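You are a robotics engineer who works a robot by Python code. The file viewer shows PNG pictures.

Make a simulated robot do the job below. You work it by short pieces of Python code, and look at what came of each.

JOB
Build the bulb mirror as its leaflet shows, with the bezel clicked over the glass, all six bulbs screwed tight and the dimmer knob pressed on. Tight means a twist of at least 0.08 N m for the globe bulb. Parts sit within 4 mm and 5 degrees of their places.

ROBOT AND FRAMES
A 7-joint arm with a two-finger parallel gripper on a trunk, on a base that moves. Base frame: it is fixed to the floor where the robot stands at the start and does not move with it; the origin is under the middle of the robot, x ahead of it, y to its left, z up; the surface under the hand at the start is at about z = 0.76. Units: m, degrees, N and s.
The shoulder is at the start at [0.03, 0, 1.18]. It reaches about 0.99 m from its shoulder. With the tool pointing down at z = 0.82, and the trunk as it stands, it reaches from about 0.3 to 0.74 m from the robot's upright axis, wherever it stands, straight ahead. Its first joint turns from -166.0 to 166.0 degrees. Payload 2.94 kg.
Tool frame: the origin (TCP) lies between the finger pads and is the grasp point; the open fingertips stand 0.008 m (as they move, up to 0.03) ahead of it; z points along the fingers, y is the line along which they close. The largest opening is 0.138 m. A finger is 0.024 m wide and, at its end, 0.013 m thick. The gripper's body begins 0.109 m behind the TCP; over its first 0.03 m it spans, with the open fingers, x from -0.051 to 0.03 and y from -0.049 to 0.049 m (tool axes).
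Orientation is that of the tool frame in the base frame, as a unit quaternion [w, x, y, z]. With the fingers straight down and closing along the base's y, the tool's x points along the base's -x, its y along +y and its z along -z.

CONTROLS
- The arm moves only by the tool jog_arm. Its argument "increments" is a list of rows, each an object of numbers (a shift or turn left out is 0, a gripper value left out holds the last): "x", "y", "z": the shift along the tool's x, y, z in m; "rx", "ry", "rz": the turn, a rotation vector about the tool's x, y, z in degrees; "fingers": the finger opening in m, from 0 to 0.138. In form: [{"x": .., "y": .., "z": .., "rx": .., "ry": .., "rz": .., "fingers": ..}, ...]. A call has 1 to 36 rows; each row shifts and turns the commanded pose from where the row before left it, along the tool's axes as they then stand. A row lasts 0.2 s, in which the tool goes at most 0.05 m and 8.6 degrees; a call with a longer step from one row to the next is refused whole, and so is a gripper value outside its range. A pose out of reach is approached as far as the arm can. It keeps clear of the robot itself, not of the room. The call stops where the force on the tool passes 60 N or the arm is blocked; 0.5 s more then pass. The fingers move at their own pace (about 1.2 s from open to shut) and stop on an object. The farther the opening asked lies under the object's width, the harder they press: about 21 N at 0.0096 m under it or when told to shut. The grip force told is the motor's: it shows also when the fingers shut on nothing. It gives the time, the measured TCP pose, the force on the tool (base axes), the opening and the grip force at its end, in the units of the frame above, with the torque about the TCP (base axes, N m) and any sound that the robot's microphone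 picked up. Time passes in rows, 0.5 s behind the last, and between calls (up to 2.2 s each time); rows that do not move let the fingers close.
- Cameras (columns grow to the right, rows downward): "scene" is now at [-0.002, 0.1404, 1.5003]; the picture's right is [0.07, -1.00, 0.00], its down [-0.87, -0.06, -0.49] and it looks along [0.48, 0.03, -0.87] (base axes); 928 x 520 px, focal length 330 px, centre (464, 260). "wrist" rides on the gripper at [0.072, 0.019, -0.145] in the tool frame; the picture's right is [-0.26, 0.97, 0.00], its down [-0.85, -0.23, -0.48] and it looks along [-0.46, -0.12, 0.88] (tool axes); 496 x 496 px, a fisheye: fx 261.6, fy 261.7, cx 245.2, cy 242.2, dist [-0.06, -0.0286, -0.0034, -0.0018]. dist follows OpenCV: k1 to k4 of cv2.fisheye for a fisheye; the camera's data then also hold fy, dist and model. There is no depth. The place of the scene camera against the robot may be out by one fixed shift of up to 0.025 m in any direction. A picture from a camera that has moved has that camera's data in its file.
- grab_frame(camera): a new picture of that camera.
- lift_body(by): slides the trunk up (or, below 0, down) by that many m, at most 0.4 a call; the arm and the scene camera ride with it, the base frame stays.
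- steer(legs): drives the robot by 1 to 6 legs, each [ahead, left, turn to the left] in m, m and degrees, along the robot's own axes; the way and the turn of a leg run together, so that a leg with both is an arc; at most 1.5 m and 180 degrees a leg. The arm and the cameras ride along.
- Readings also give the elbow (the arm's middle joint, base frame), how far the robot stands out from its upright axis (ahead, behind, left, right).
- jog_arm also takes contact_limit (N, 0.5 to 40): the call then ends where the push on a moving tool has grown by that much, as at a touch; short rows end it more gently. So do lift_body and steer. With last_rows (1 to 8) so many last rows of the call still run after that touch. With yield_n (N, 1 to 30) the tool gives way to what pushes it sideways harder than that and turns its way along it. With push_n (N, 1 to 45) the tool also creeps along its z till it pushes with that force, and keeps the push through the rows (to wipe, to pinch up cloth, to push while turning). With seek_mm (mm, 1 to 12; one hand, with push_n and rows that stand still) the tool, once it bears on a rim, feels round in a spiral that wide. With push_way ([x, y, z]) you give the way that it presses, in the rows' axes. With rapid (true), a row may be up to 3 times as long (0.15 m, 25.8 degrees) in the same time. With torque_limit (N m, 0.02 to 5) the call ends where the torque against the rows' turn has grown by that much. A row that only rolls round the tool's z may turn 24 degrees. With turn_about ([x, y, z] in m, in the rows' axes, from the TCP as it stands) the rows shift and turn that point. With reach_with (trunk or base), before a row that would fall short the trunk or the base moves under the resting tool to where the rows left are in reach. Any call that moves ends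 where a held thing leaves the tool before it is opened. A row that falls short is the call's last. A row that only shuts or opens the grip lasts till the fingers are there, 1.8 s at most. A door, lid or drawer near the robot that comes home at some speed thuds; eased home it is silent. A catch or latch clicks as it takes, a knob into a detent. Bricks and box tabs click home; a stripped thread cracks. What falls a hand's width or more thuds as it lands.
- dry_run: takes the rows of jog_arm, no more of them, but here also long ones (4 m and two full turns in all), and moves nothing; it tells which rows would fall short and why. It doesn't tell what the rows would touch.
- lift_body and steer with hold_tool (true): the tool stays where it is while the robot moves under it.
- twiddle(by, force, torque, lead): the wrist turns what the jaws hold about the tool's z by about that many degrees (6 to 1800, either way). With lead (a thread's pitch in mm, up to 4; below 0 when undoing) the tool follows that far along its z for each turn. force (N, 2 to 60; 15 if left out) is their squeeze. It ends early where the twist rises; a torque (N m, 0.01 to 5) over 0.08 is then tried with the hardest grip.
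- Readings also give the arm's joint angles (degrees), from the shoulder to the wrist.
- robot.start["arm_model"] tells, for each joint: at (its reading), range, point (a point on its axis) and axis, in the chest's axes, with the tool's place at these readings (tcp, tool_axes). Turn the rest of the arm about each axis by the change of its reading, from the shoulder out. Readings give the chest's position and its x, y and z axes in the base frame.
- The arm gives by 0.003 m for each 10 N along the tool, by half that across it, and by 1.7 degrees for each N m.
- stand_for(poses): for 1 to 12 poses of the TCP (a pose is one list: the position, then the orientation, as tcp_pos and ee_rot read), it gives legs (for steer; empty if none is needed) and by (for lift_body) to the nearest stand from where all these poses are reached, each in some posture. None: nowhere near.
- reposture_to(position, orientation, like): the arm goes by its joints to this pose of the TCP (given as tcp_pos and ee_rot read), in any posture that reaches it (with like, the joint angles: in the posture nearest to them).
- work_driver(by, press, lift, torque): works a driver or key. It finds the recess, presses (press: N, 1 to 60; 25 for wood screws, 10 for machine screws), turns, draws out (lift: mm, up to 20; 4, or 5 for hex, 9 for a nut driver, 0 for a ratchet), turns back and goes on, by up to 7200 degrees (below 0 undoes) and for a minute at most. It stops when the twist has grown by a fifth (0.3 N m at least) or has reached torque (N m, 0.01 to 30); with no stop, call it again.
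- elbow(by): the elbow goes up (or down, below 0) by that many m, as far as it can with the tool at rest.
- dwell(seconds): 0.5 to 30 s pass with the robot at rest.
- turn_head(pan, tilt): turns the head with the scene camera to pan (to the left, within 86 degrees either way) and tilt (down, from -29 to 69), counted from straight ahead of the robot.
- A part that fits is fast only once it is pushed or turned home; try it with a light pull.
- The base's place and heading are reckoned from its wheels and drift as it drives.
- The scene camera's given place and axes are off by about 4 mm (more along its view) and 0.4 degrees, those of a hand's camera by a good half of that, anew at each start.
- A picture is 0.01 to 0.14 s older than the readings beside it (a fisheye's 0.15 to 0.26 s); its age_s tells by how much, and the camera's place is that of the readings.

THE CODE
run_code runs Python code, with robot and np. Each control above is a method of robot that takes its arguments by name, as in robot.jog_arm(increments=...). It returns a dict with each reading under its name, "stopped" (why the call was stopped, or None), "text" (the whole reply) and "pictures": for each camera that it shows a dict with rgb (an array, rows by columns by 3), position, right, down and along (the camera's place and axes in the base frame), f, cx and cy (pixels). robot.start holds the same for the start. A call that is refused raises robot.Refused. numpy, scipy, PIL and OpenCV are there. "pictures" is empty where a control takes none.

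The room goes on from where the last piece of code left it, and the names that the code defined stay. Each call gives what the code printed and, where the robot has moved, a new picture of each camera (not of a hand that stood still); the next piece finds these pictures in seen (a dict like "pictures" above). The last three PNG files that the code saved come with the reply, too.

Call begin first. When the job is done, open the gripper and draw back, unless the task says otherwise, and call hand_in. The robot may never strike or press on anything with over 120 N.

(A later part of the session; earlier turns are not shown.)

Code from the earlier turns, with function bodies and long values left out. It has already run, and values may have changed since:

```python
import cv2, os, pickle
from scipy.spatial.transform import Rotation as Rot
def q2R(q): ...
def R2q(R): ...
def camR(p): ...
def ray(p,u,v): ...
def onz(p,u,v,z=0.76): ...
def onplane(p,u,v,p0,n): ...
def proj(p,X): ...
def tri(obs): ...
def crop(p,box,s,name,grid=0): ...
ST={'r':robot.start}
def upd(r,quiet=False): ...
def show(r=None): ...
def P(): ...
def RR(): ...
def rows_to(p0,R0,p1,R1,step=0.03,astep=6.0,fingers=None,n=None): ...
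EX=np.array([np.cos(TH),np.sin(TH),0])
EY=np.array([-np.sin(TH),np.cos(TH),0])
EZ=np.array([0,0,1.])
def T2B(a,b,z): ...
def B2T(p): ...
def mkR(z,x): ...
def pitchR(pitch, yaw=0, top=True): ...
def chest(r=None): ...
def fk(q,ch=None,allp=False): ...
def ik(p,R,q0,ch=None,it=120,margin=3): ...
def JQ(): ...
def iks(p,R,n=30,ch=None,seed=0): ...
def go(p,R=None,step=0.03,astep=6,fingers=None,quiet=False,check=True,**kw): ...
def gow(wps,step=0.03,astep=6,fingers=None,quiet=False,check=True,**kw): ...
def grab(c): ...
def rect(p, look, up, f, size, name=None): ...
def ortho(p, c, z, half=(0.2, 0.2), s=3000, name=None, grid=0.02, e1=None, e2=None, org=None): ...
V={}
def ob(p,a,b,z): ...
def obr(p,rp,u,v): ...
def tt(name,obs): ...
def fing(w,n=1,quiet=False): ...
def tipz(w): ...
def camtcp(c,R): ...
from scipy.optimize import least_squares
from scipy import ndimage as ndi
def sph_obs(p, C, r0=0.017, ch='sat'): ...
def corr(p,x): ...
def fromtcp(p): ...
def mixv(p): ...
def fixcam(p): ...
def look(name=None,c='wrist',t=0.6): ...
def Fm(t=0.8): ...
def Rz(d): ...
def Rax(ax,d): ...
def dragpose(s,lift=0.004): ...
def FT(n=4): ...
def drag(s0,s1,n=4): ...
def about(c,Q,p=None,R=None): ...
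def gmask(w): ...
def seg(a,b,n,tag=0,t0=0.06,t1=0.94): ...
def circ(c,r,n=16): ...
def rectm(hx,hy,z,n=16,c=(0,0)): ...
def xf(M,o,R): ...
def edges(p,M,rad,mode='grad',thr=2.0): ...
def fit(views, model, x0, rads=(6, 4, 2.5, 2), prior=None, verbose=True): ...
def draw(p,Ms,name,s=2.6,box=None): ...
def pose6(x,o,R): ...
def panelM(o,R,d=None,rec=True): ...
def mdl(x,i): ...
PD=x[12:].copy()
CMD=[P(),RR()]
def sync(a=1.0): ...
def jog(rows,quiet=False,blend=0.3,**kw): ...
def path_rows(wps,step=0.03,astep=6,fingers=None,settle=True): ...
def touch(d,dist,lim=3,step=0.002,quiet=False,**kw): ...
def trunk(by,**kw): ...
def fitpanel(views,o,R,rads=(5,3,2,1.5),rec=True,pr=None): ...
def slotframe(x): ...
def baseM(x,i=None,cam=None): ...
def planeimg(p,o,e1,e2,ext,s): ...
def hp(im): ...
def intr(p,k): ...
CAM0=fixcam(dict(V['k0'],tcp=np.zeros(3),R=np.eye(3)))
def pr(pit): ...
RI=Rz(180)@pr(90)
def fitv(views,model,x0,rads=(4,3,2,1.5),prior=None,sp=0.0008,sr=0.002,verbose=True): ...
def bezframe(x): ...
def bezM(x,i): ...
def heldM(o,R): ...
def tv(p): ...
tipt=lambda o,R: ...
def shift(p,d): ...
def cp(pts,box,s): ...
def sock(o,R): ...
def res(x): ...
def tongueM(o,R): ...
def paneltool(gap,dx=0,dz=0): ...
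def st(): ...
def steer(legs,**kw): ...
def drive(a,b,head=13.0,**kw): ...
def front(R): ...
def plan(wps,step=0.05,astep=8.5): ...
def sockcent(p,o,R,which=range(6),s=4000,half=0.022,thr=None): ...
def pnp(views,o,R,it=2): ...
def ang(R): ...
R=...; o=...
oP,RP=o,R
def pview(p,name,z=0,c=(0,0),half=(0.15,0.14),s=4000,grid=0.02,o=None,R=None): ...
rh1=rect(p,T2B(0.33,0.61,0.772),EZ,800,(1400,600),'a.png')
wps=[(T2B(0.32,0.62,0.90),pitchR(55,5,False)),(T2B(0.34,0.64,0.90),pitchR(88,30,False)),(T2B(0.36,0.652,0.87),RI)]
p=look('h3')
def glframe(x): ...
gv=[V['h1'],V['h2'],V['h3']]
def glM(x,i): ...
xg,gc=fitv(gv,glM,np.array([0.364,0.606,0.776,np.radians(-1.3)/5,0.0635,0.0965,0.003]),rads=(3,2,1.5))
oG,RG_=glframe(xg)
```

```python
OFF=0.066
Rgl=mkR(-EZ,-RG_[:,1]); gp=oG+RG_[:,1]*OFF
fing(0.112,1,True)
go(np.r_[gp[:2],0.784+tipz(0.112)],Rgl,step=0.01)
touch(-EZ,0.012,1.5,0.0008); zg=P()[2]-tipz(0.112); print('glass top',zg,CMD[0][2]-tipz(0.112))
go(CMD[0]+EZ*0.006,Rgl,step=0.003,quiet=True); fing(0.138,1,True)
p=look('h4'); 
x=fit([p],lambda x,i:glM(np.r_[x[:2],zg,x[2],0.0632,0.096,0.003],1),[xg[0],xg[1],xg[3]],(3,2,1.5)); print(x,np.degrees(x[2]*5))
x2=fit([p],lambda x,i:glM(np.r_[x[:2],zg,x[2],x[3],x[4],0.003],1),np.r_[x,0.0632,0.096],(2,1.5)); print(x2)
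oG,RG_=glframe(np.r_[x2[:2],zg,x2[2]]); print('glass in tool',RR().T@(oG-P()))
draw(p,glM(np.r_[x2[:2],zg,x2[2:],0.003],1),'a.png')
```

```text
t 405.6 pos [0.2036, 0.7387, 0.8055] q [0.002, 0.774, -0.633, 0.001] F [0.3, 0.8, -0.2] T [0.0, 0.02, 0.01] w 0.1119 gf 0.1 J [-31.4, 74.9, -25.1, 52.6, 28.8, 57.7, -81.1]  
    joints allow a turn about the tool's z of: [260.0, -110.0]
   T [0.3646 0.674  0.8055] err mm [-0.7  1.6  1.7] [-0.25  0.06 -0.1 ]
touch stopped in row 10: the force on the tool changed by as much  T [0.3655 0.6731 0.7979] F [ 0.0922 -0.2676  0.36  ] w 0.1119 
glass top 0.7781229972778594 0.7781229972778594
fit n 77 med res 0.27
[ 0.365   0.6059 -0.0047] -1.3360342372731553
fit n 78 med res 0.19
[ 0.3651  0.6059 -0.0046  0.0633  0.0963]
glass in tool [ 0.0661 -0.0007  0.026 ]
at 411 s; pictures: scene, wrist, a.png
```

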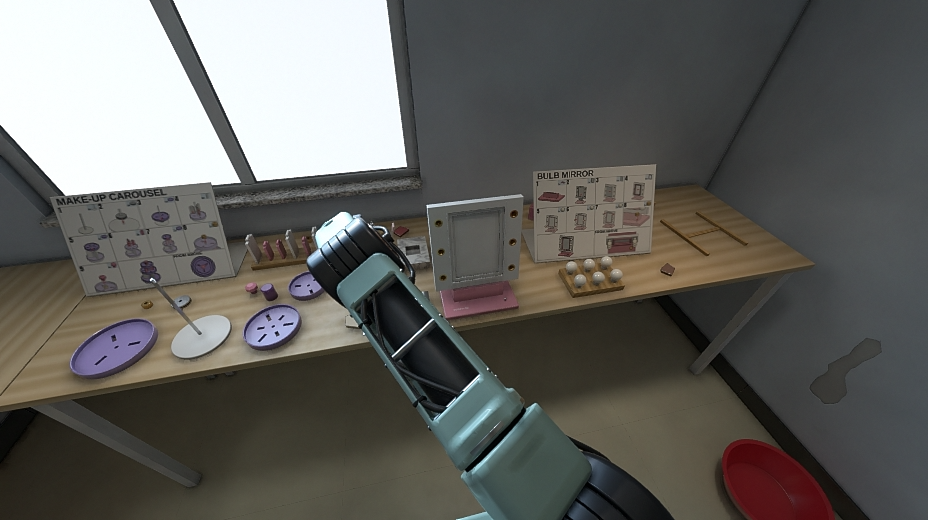

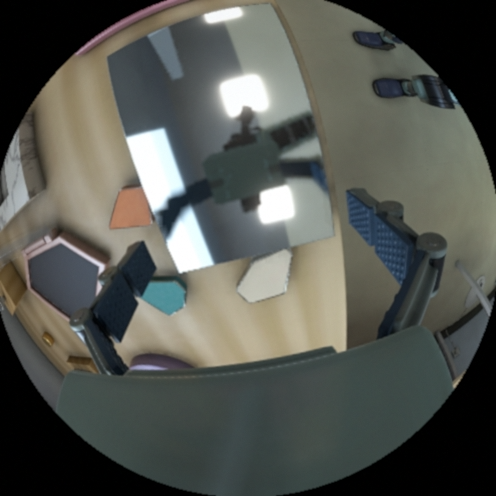

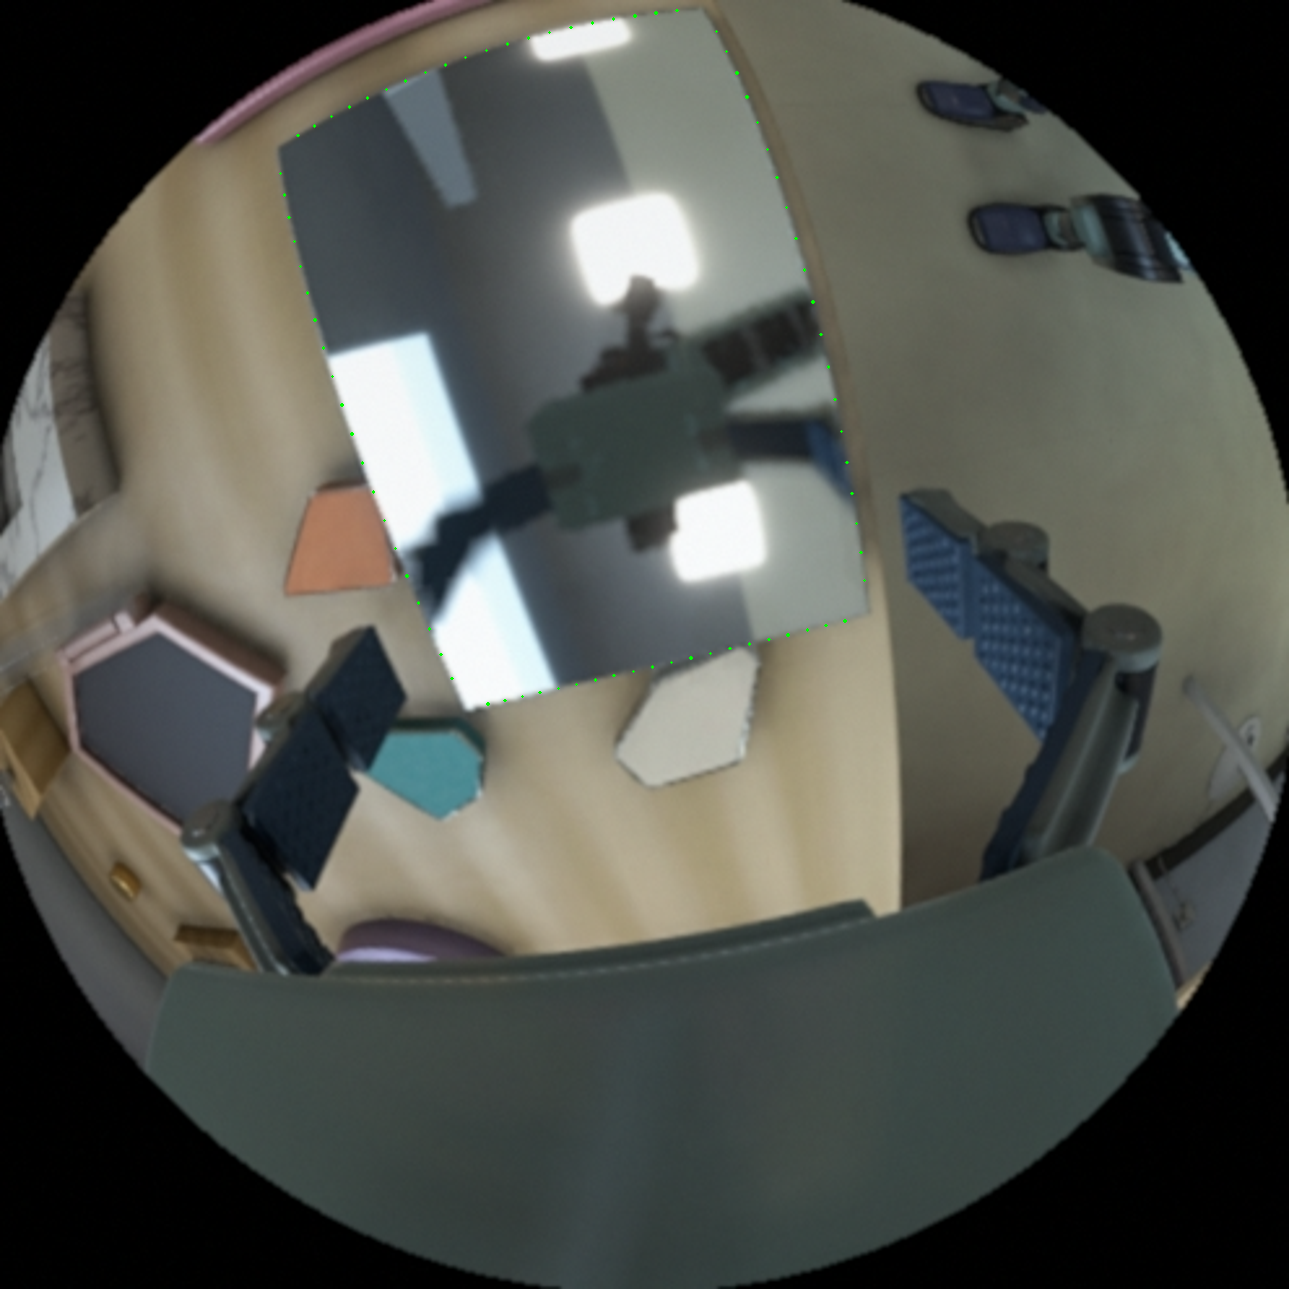

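```python
Rgl=mkR(-EZ,-RG_[:,1]); gp=oG+RG_[:,1]*OFF
F0,T0=FT(3)
go(np.r_[gp[:2],zg-0.0065+tipz(0.1265)],Rgl,step=0.003,contact_limit=2)
jog([dict(fingers=0.133),dict(),dict(fingers=0.129),dict(),dict(fingers=0.1255),dict(),dict(fingers=0.122),dict(),dict()]); F,T=FT(2); print(B2T(F-F0),B2T(T-T0))
jog([dict(fingers=0.118),dict(),dict(fingers=0.11),dict(),dict()]); F,T=FT(2); print(B2T(F-F0),B2T(T-T0))
p=look('h5'); GO=RR().T@(oG-P()); GR=RR().T@RG_; print(GO)
go(CMD[0]+EZ*0.008,None,step=0.0015); F,T=FT(3); print(B2T(F-F0),B2T(T-T0))
p=look('h6')
def glassM(o,R,z=0): return [(xf(rectm(0.0633,0.0963,z,24),o,R),'grad')]
def inhand(k,GO,GR):
    x=fit([tv(V[k])],lambda x,i:glassM(*pose6(x,GO,GR)),np.zeros(6),(3,2,1.5),prior=lambda x:np.r_[x[:3]/0.003,x[3:]*5/0.03]*0.3); o,R=pose6(x,GO,GR)
    print(k,o*1000,np.degrees(x[3:]*5)); return o,R
inhand('h5',GO,GR); o,R=inhand('h6',GO,GR); draw(tv(p),glassM(o,R),'a.png')
```

```text
t 414.4 pos [0.2041, 0.7381, 0.7861] q [0.001, 0.774, -0.633, 0.0] F [-0.4, 0.0, -0.6] T [0.02, 0.02, 0.01] w 0.1382 gf 0.0 J [-30.8, 76.9, -24.3, 51.4, 28.6, 56.6, -80.9]  
    joints allow a turn about the tool's z of: [260.0, -110.0]
   T [0.3649 0.6733 0.7861] err mm [-2.   0.9  0.4] [-0.09  0.07 -0.22]
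t 416.5 pos [0.2045, 0.7384, 0.7862] q [-0.001, 0.777, -0.63, -0.001] F [-1.2, 0.0, 0.2] T [0.01, 0.0, 0.01] w 0.1263 gf 8.1 J [-30.6, 76.7, -24.0, 51.6, 28.7, 56.4, -81.6]  
    mean force: [0.08, 0.07, 0.08] | joints allow a turn about the tool's z of: [260.0, -110.0]
[0.0578 0.0653 0.735 ] [-0.0226 -0.0016  0.0017]
t 418.7 pos [0.2044, 0.7383, 0.7864] q [-0.001, 0.777, -0.63, -0.001] F [0.3, -0.2, -0.8] T [0.0, 0.02, -0.02] w 0.1263 gf 20.9 J [-30.6, 76.7, -24.0, 51.6, 28.7, 56.4, -81.6]  
    mean force: [0.01, 0.3, 0.2] | joints allow a turn about the tool's z of: [260.0, -110.0]
[0.2921 0.1909 0.56  ] [-0.0129 -0.0039 -0.0183]
[ 0.0675 -0.0011  0.0081]
t 421.9 pos [0.2058, 0.7367, 0.7939] q [-0.002, 0.777, -0.63, -0.002] F [-0.6, -0.3, -1.4] T [0.09, 0.01, 0.0] w 0.1263 gf 21.0 J [-30.6, 75.6, -23.9, 52.5, 28.6, 56.5, -81.9]  
    joints allow a turn about the tool's z of: [260.0, -110.0]
   T [0.3662 0.6715 0.7939] err mm [ 0.3 -0.7  0.1] 
[ 0.0492  0.1392 -1.4467] [ 0.1087 -0.0182  0.0167]
fit n 78 med res 0.1
h5 [66.6652  0.47    7.1185] [ 0.1142 -0.5264  0.3153]
fit n 83 med res 0.12
h6 [66.7071  0.4614  7.1735] [ 0.1503 -0.5654  0.317 ]
at 424 s; pictures: scene, wrist, a.png
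```

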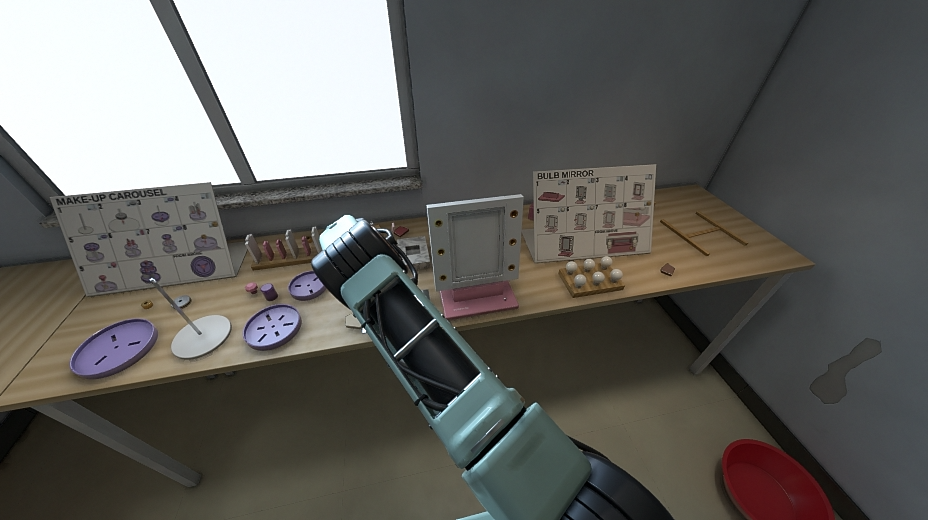

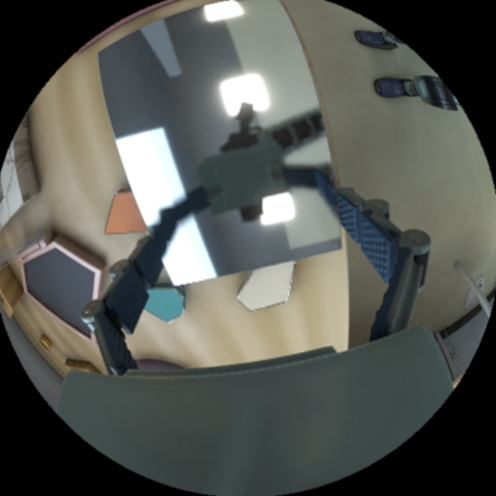

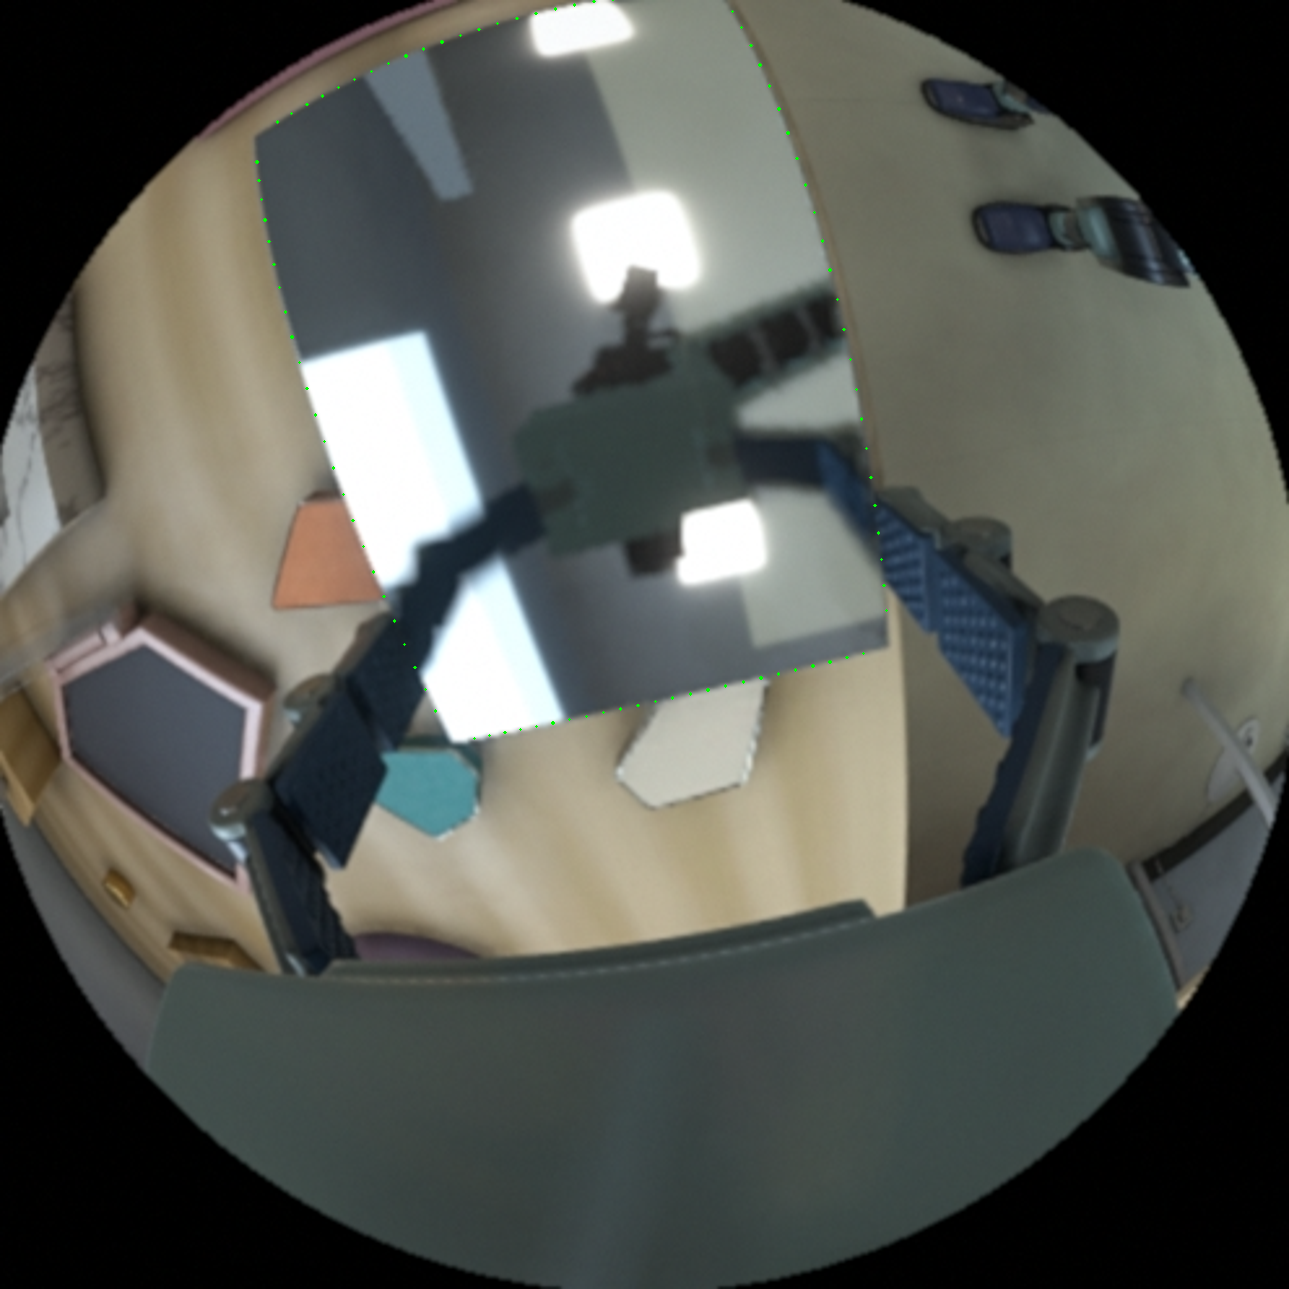

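```python
GO,GR=o,R
# glass frame columns now: (width, length towards the grip end, face normal); make it match the panel's X,Y,Z
print(GR)
def glasstool(x,y,z,tilt,o=None,R=None):
    # bottom back edge centre at panel (x,y,z), top tilted out by tilt
    o=oP if o is None else o; R=RP if R is None else R
    Rg=R@Rax([1,0,0],tilt); c=o+R@[x,y,z]+Rg@[0,0.0963,0.003]; Rt=Rg@GR.T
    return c-Rt@GO,Rt
wps=[(T2B(0.36,0.70,0.83),None),(T2B(0.31,0.69,0.92),Rz(-40)@Rgl),(T2B(0.28,0.62,1.0),pitchR(72,5,False)),(T2B(0.30,0.47,1.02),pitchR(35,0,False)),glasstool(0,-0.092,0.045,4.8)]
print(B2T(wps[-1][0]),B2T(wps[-1][1][:,2]))
plan(wps)
```

```text
[[ 0.0101 -0.9999  0.0071]
 [-0.9999 -0.0101  0.0023]
 [-0.0023 -0.0071 -1.    ]]
[0.3463 0.3672 1.0263] [ 0.9946 -0.0154 -0.1031]
[-34.  73. -25.  52.  28.  60. -78.] 0.0 elbow [0.05 0.63 1.25] wrist [0.36 0.7  1.1 ]
[-43.  58. -34.  72.  33.  60. -45.] 0.0001 elbow [-0.    0.65  1.34] wrist [0.31 0.69 1.19]
[-58.  38. -49. 105.  42.  36. -18.] 0.0001 elbow [-0.1   0.63  1.44] wrist [0.2  0.61 1.26]
[ 14.  25.  20. 136.  14. -36. -16.] 0.0002 elbow [-0.08  0.41  1.49] wrist [0.08 0.47 1.18]
[ 27.  47.  15. 131. -15. -78. -10.] 0.0002 elbow [0.   0.32 1.4 ] wrist [0.08 0.37 1.05]
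every row is in reach
at 424 s; pictures: scene, wrist
```

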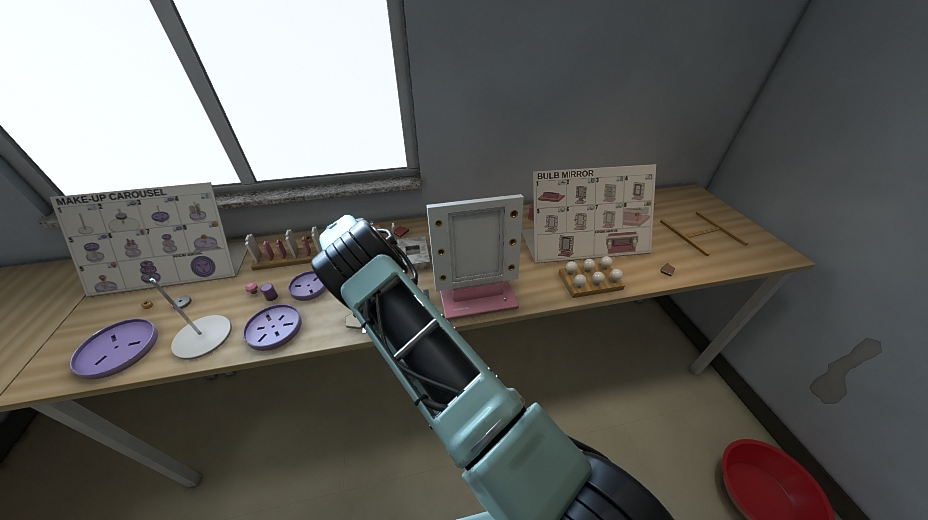

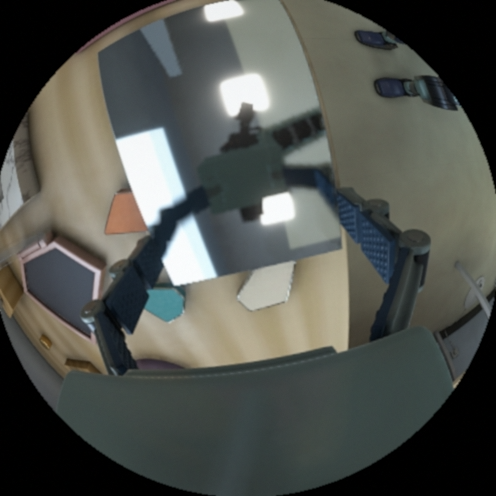

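```python
gow(wps[:3],step=0.009,astep=2.5); p=look('h7'); o,R=inhand('h7',GO,GR)
assert np.linalg.norm(o-GO)<0.004
gow(wps[3:],step=0.009,astep=2.2); p=look('h8'); GO,GR=inhand('h8',GO,GR)
def glassmask(p,GO,GR):
    m=gmask(p['w']); uv=proj(CAM0,xf(rectm(0.066,0.099,0,30),GO,GR)[:,:3]); cv2.fillConvexPoly(m,cv2.convexHull(uv.astype(np.int32)),1); return m
p['mask']=glassmask(p,GO,GR)
o,R=pnp([p],oP,RP); o,R=fitpanel([p],o,R,(2,1.5,1.2),rec=False); print(ang(R))
draw(p,panelM(o,R)+glassM(P()+RR()@GO,RR()@GR),'a.png')
```

```text
t 433.2 pos [0.1331, 0.6667, 1.0002] q [0.153, -0.155, 0.976, 0.026] F [-0.6, -0.5, -2.0] T [0.04, -0.15, -0.03] w 0.1263 gf 20.4 J [-57.1, 37.9, -48.6, 105.0, 42.2, 36.2, -18.3]  
    joints allow a turn about the tool's z of: [210.0, -230.0]
   T [0.2797 0.6197 1.0002] err mm [-0.3 -0.4  0.2] [0.13 0.2  0.08]
fit n 83 med res 0.24
h7 [66.141  -0.1735  6.7592] [-2.0137  0.6445 -0.1753]
t 440.3 pos [0.2578, 0.434, 1.0261] q [0.668, -0.083, 0.736, 0.07] F [1.2, -0.2, -1.1] T [-0.02, 0.02, 0.02] w 0.1263 gf 20.4 J [30.5, 48.2, 18.7, 130.2, -16.2, -77.3, -12.9]  
    joints allow a turn about the tool's z of: [280.0, -270.0]
   T [0.3488 0.3649 1.0261] err mm [ 3.  -1.7 -0.2] [ 0.2  -0.29  0.29]
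fit n 76 med res 0.26
h8 [66.837   0.5688  7.1087] [ 0.3424 -0.2035 -0.3895]
pnp n 2 rms 0.0 [0.4003 0.3649 0.9455] tilt 10.34 yaw -1.03 roll -0.05
fit n 91 med res 0.32
panel [0.4025 0.3653 0.9455] [array([-0.0087, -1.    , -0.0029]), array([ 0.1773, -0.0045,  0.9841]), array([-0.9841,  0.0081,  0.1773])]
tilt 10.21 yaw -0.50 roll -0.17
at 441 s; pictures: scene, wrist, a.png
```

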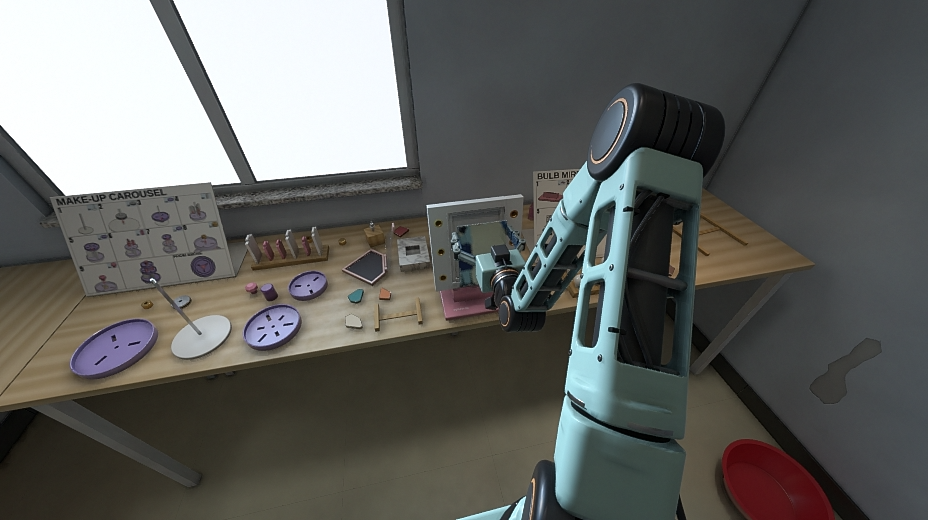

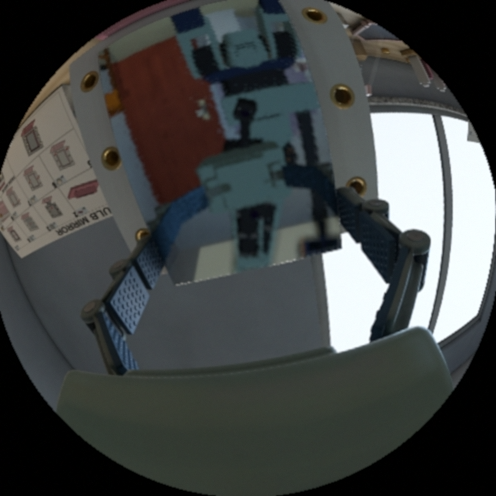

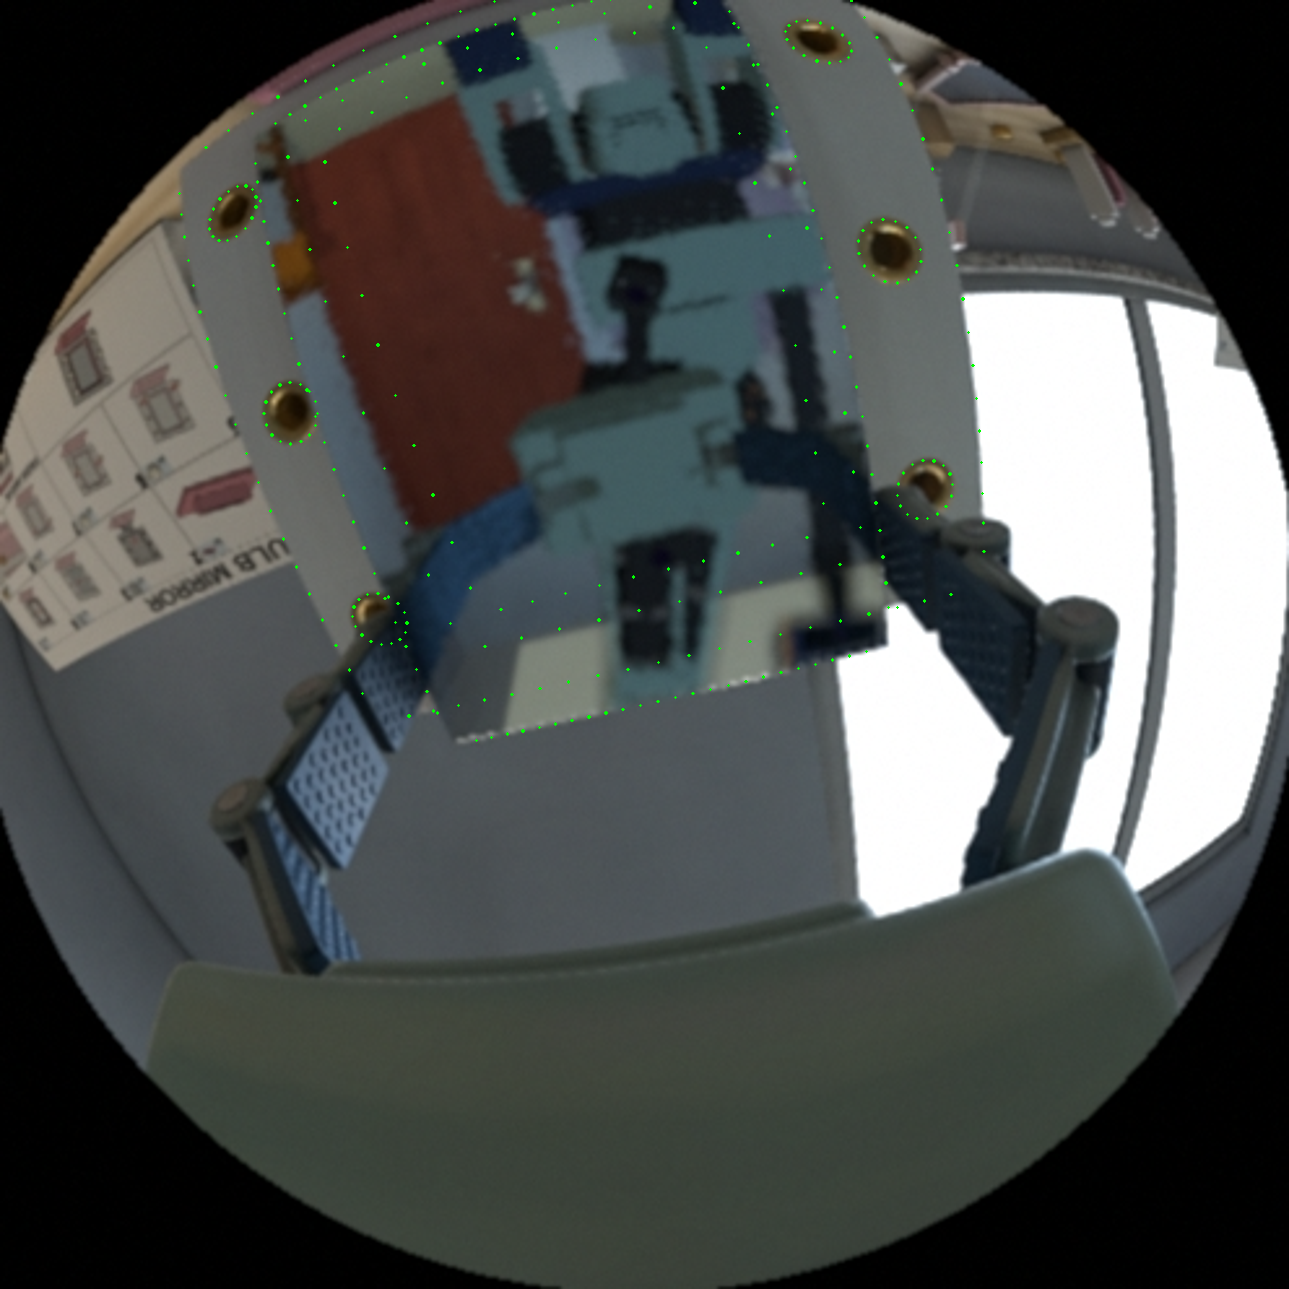

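```python
GO,GR=RR().T@(oG-P())*0+np.array([0.0667,0.00046,0.00717]),GR
o6,R6=inhand('h6',np.array([0.0667,0.00046,0.00717]),GR); GO,GR=inhand('h6',o6,R6); print(GR)
print('normal from own reflection',ray(CAM0,637/2.6-.5,291/2.6-.5))
def relpanel(p,o,R,mask=None,rec=True,verbose=True):
    # panel pose from one picture, orientation held near the known one
    if mask is not None: p['mask']=mask
    x=fit([p],lambda x,i:panelM(*pose6(x,o,R),rec=rec),np.zeros(6),(3,2,1.5,1.2),prior=lambda x:x[3:]*5/np.radians(0.2)*0.5,verbose=verbose)
    return pose6(x,o,R)
def gstate(name=None):
    p=look(name); o,R=relpanel(p,oP,RP,glassmask(p,GO,GR))
    c=P()+RR()@GO; Rg=RR()@GR; b=(c-Rg@[0,0.0963,0.003]-o)@R; e=np.degrees(Rot.from_matrix(R.T@Rg).as_rotvec())
    tips=[((P()+RR()@[xx,s*0.07,tipz(0.1263)]-o)@R)[2] for s in (-1,1) for xx in (0.012,)]
    print('bottom back edge mm',(b*1000).round(1),'rot',e.round(2),'tips z',np.round(np.array(tips)*1000,1),'panel',B2T(o),ang(R)); return p,o,R
def servo(target,o,R,step=0.003,astep=0.6,**kw):
    # move by the difference between the wanted and the read pose
    pt,Rt=target; dp=pt-P(); dR=Rt@RR().T
    return jog(rows_to(CMD[0],CMD[1],CMD[0]+dp,dR@CMD[1],step,astep)+[dict()],True,blend=0,**kw)
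p,o,R=gstate()
servo(glasstool(0,-0.0925,0.012,4.8,o,R),o,R); p,o,R=gstate()
servo(glasstool(0,-0.0925,0.006,4.8,o,R),o,R); p,o,R=gstate('h9')
draw(p,panelM(o,R)+glassM(P()+RR()@GO,RR()@GR),'a.png')
pview(p,'b.png',z=-0.002,o=o,R=R,half=(0.14,0.135),s=4500,grid=0.01)
```

```text
fit n 83 med res 0.11
h6 [66.7125  0.4646  7.1742] [-0.3387  0.1989  0.3896]
fit n 83 med res 0.11
h6 [66.7056  0.4647  7.1762] [-0.0004  0.0065 -0.0008]
[[ 0.0101 -0.9999  0.007 ]
 [-0.9999 -0.0101  0.0024]
 [-0.0023 -0.007  -1.    ]]
normal from own reflection [0.0169 0.002  0.9999]
fit n 101 med res 0.3
bottom back edge mm [ -0.1 -92.   44.2] rot [4.69 0.07 0.03] tips z [52.  52.4] panel [0.4026 0.365  0.9454] tilt 10.12 yaw -0.97 roll -0.15
fit n 114 med res 0.26
bottom back edge mm [ -0.2 -93.1  12. ] rot [ 4.42 -0.31  0.01] tips z [19.6 19. ] panel [0.4013 0.3654 0.945 ] tilt 9.77 yaw -0.42 roll -0.18
fit n 111 med res 0.26
bottom back edge mm [  0.2 -92.1   5.8] rot [ 4.88 -0.35  0.12] tips z [14.6 14. ] panel [0.4006 0.3653 0.9453] tilt 9.84 yaw -0.48 roll -0.16
at 446 s; pictures: scene, wrist, a.png, b.png
```

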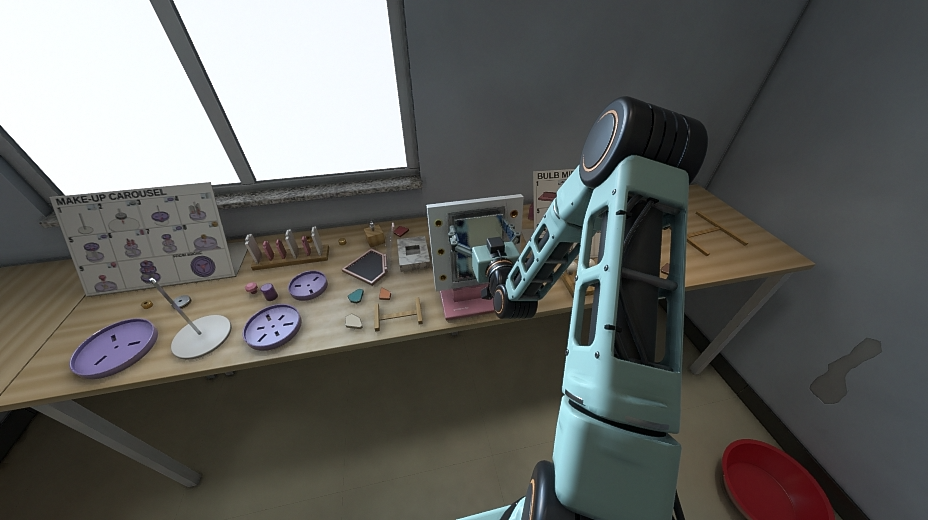

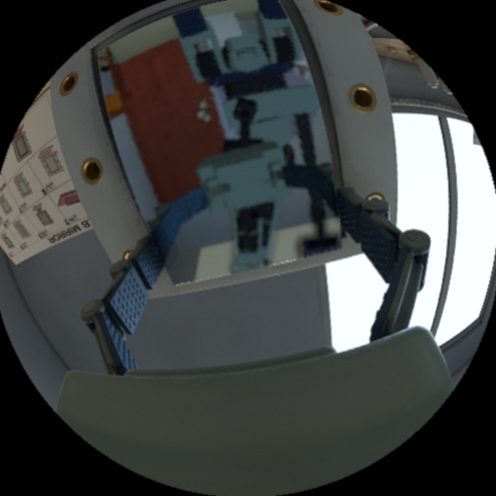

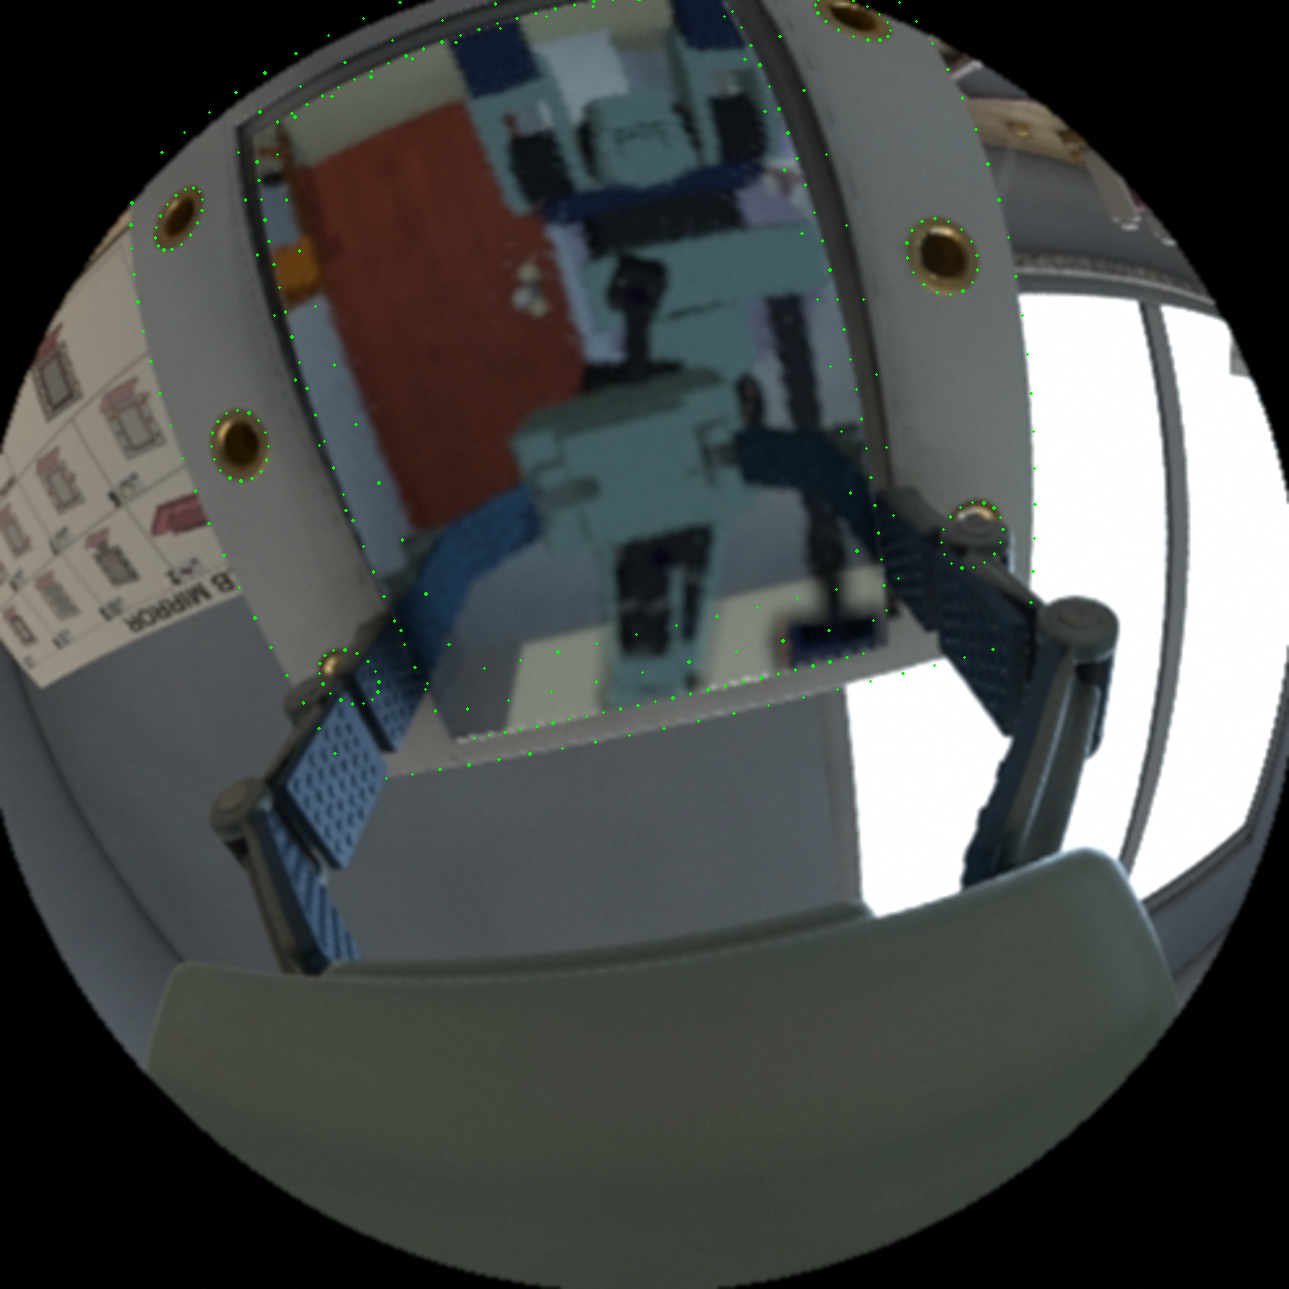

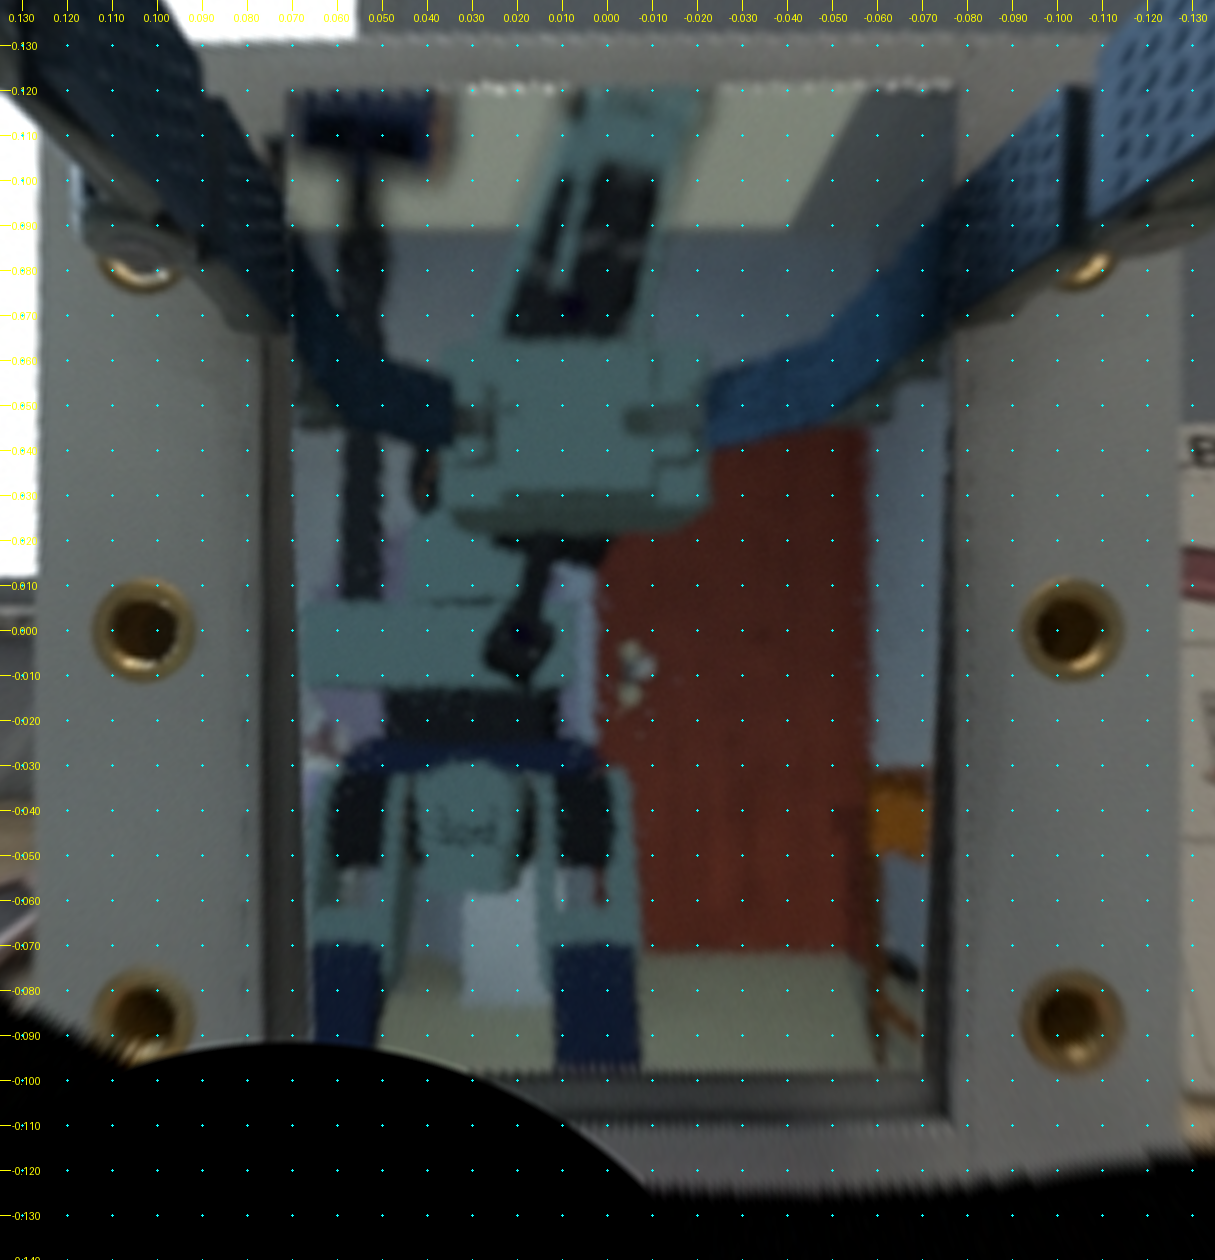

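```python
def fp(n=2):
    F,T=FT(n); print('F',((F-FG)@RP).round(2),'T',((T-TG)@RP).round(3))
FG,TG=FT(4)
servo(glasstool(0,-0.0925,-0.001,5.1,o,R),o,R,step=0.0015,contact_limit=1.5); print(ST['r']['stopped']); p,o,R=gstate(); fp()
r=servo(glasstool(0,-0.0925,-0.0088,5.1,o,R),o,R,step=0.0006,contact_limit=1.0); print(r['stopped']); p,o,R=gstate('h10'); fp()
pview(p,'b.png',z=-0.005,o=o,R=R,half=(0.14,0.135),s=4500,grid=0.01)
```

```text
None
fit n 112 med res 0.33
bottom back edge mm [  0.  -92.2  -0.3] rot [4.79 0.17 0.28] tips z [7.7 8.3] panel [0.4006 0.3655 0.9454] tilt 9.83 yaw -0.52 roll -0.28
F [ 0.12 -0.43 -0.32] T [0.013 0.004 0.035]
stopped in row 14: the force on the tool changed by as much as was asked; the commanded pose now lies on the row's line, as far along as the tool got
fit n 111 med res 0.32
bottom back edge mm [  0.9 -92.9  -7.9] rot [ 4.93  0.59 -0.31] tips z [-0.1  1.6] panel [0.401  0.3658 0.9442] tilt 9.75 yaw -1.04 roll -0.11
F [-0.09 -0.42  0.31] T [-0.086 -0.024 -0.007]
at 456 s; pictures: scene, wrist, b.png
```

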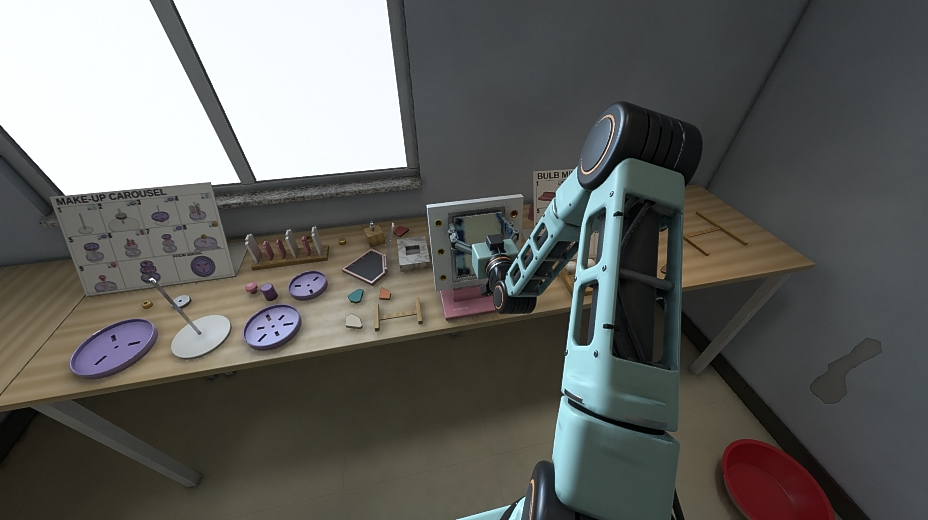

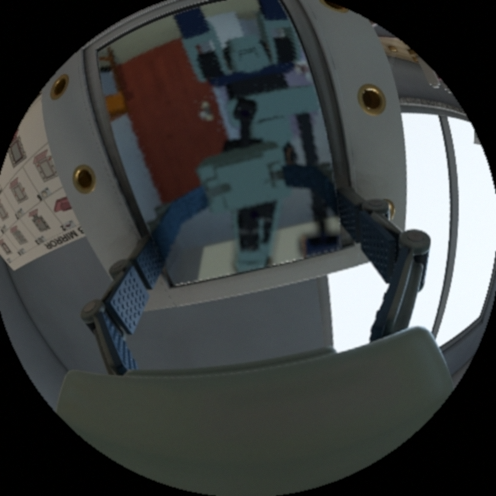

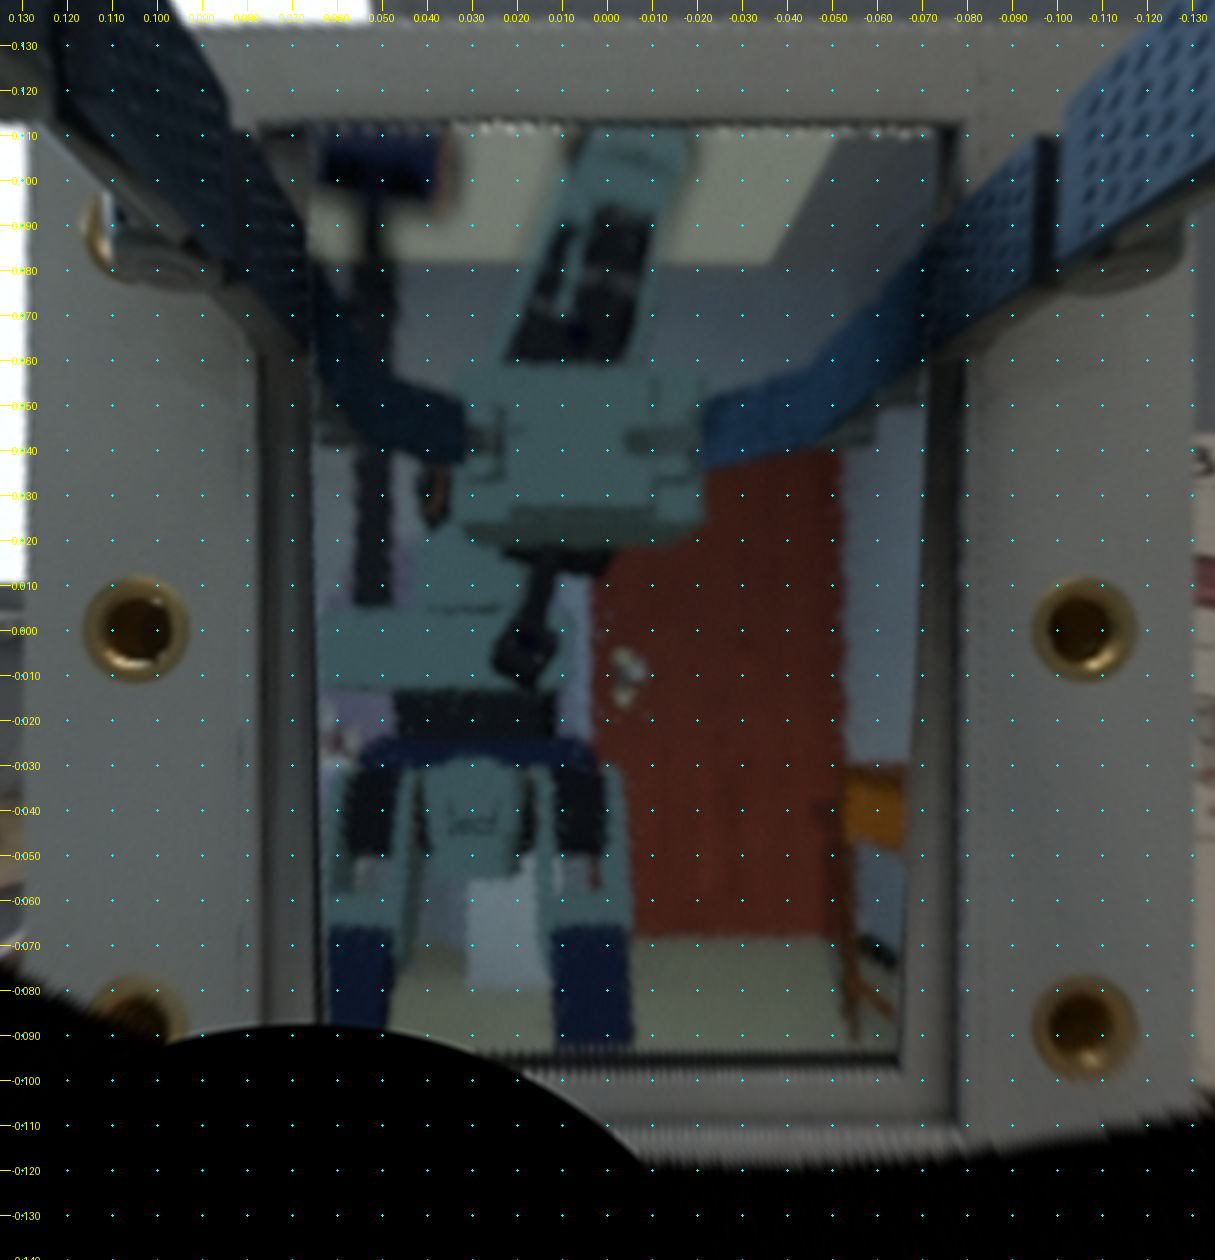

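```python
def mv(d,step=0.0006,**kw): return jog(rows_to(CMD[0],CMD[1],CMD[0]+RP@np.array(d,float),CMD[1],step)+[dict()],True,blend=0,**kw)
mv([-0.0007,0,0.0002]); p,o,R=gstate(); fp()
r=mv([0,-0.007,0],0.0005,contact_limit=1.8); print(r['stopped']); p,o,R=gstate('h11'); fp(3)
pview(p,'b.png',z=-0.005,o=o,R=R,half=(0.14,0.135),s=4500,grid=0.01)
```

```text
fit n 105 med res 0.27
bottom back edge mm [ -0.1 -93.3  -7.8] rot [ 4.95  0.57 -0.13] tips z [0.1 1.7] panel [0.4008 0.3645 0.9451] tilt 9.77 yaw -1.05 roll -0.28
F [-0.07 -0.31  0.11] T [-0.006 -0.006  0.003]
stopped in row 13: the force on the tool changed by as much as was asked; the commanded pose now lies on the row's line, as far along as the tool got
fit n 109 med res 0.29
bottom back edge mm [  0.4 -97.7  -7.7] rot [ 5.03  0.89 -0.1 ] tips z [-0.   2.4] panel [0.4006 0.3656 0.946 ] tilt 9.87 yaw -1.04 roll -0.13
F [-0.29  1.36  0.04] T [-0.026 -0.011  0.1  ]
at 464 s; pictures: scene, wrist, b.png
```

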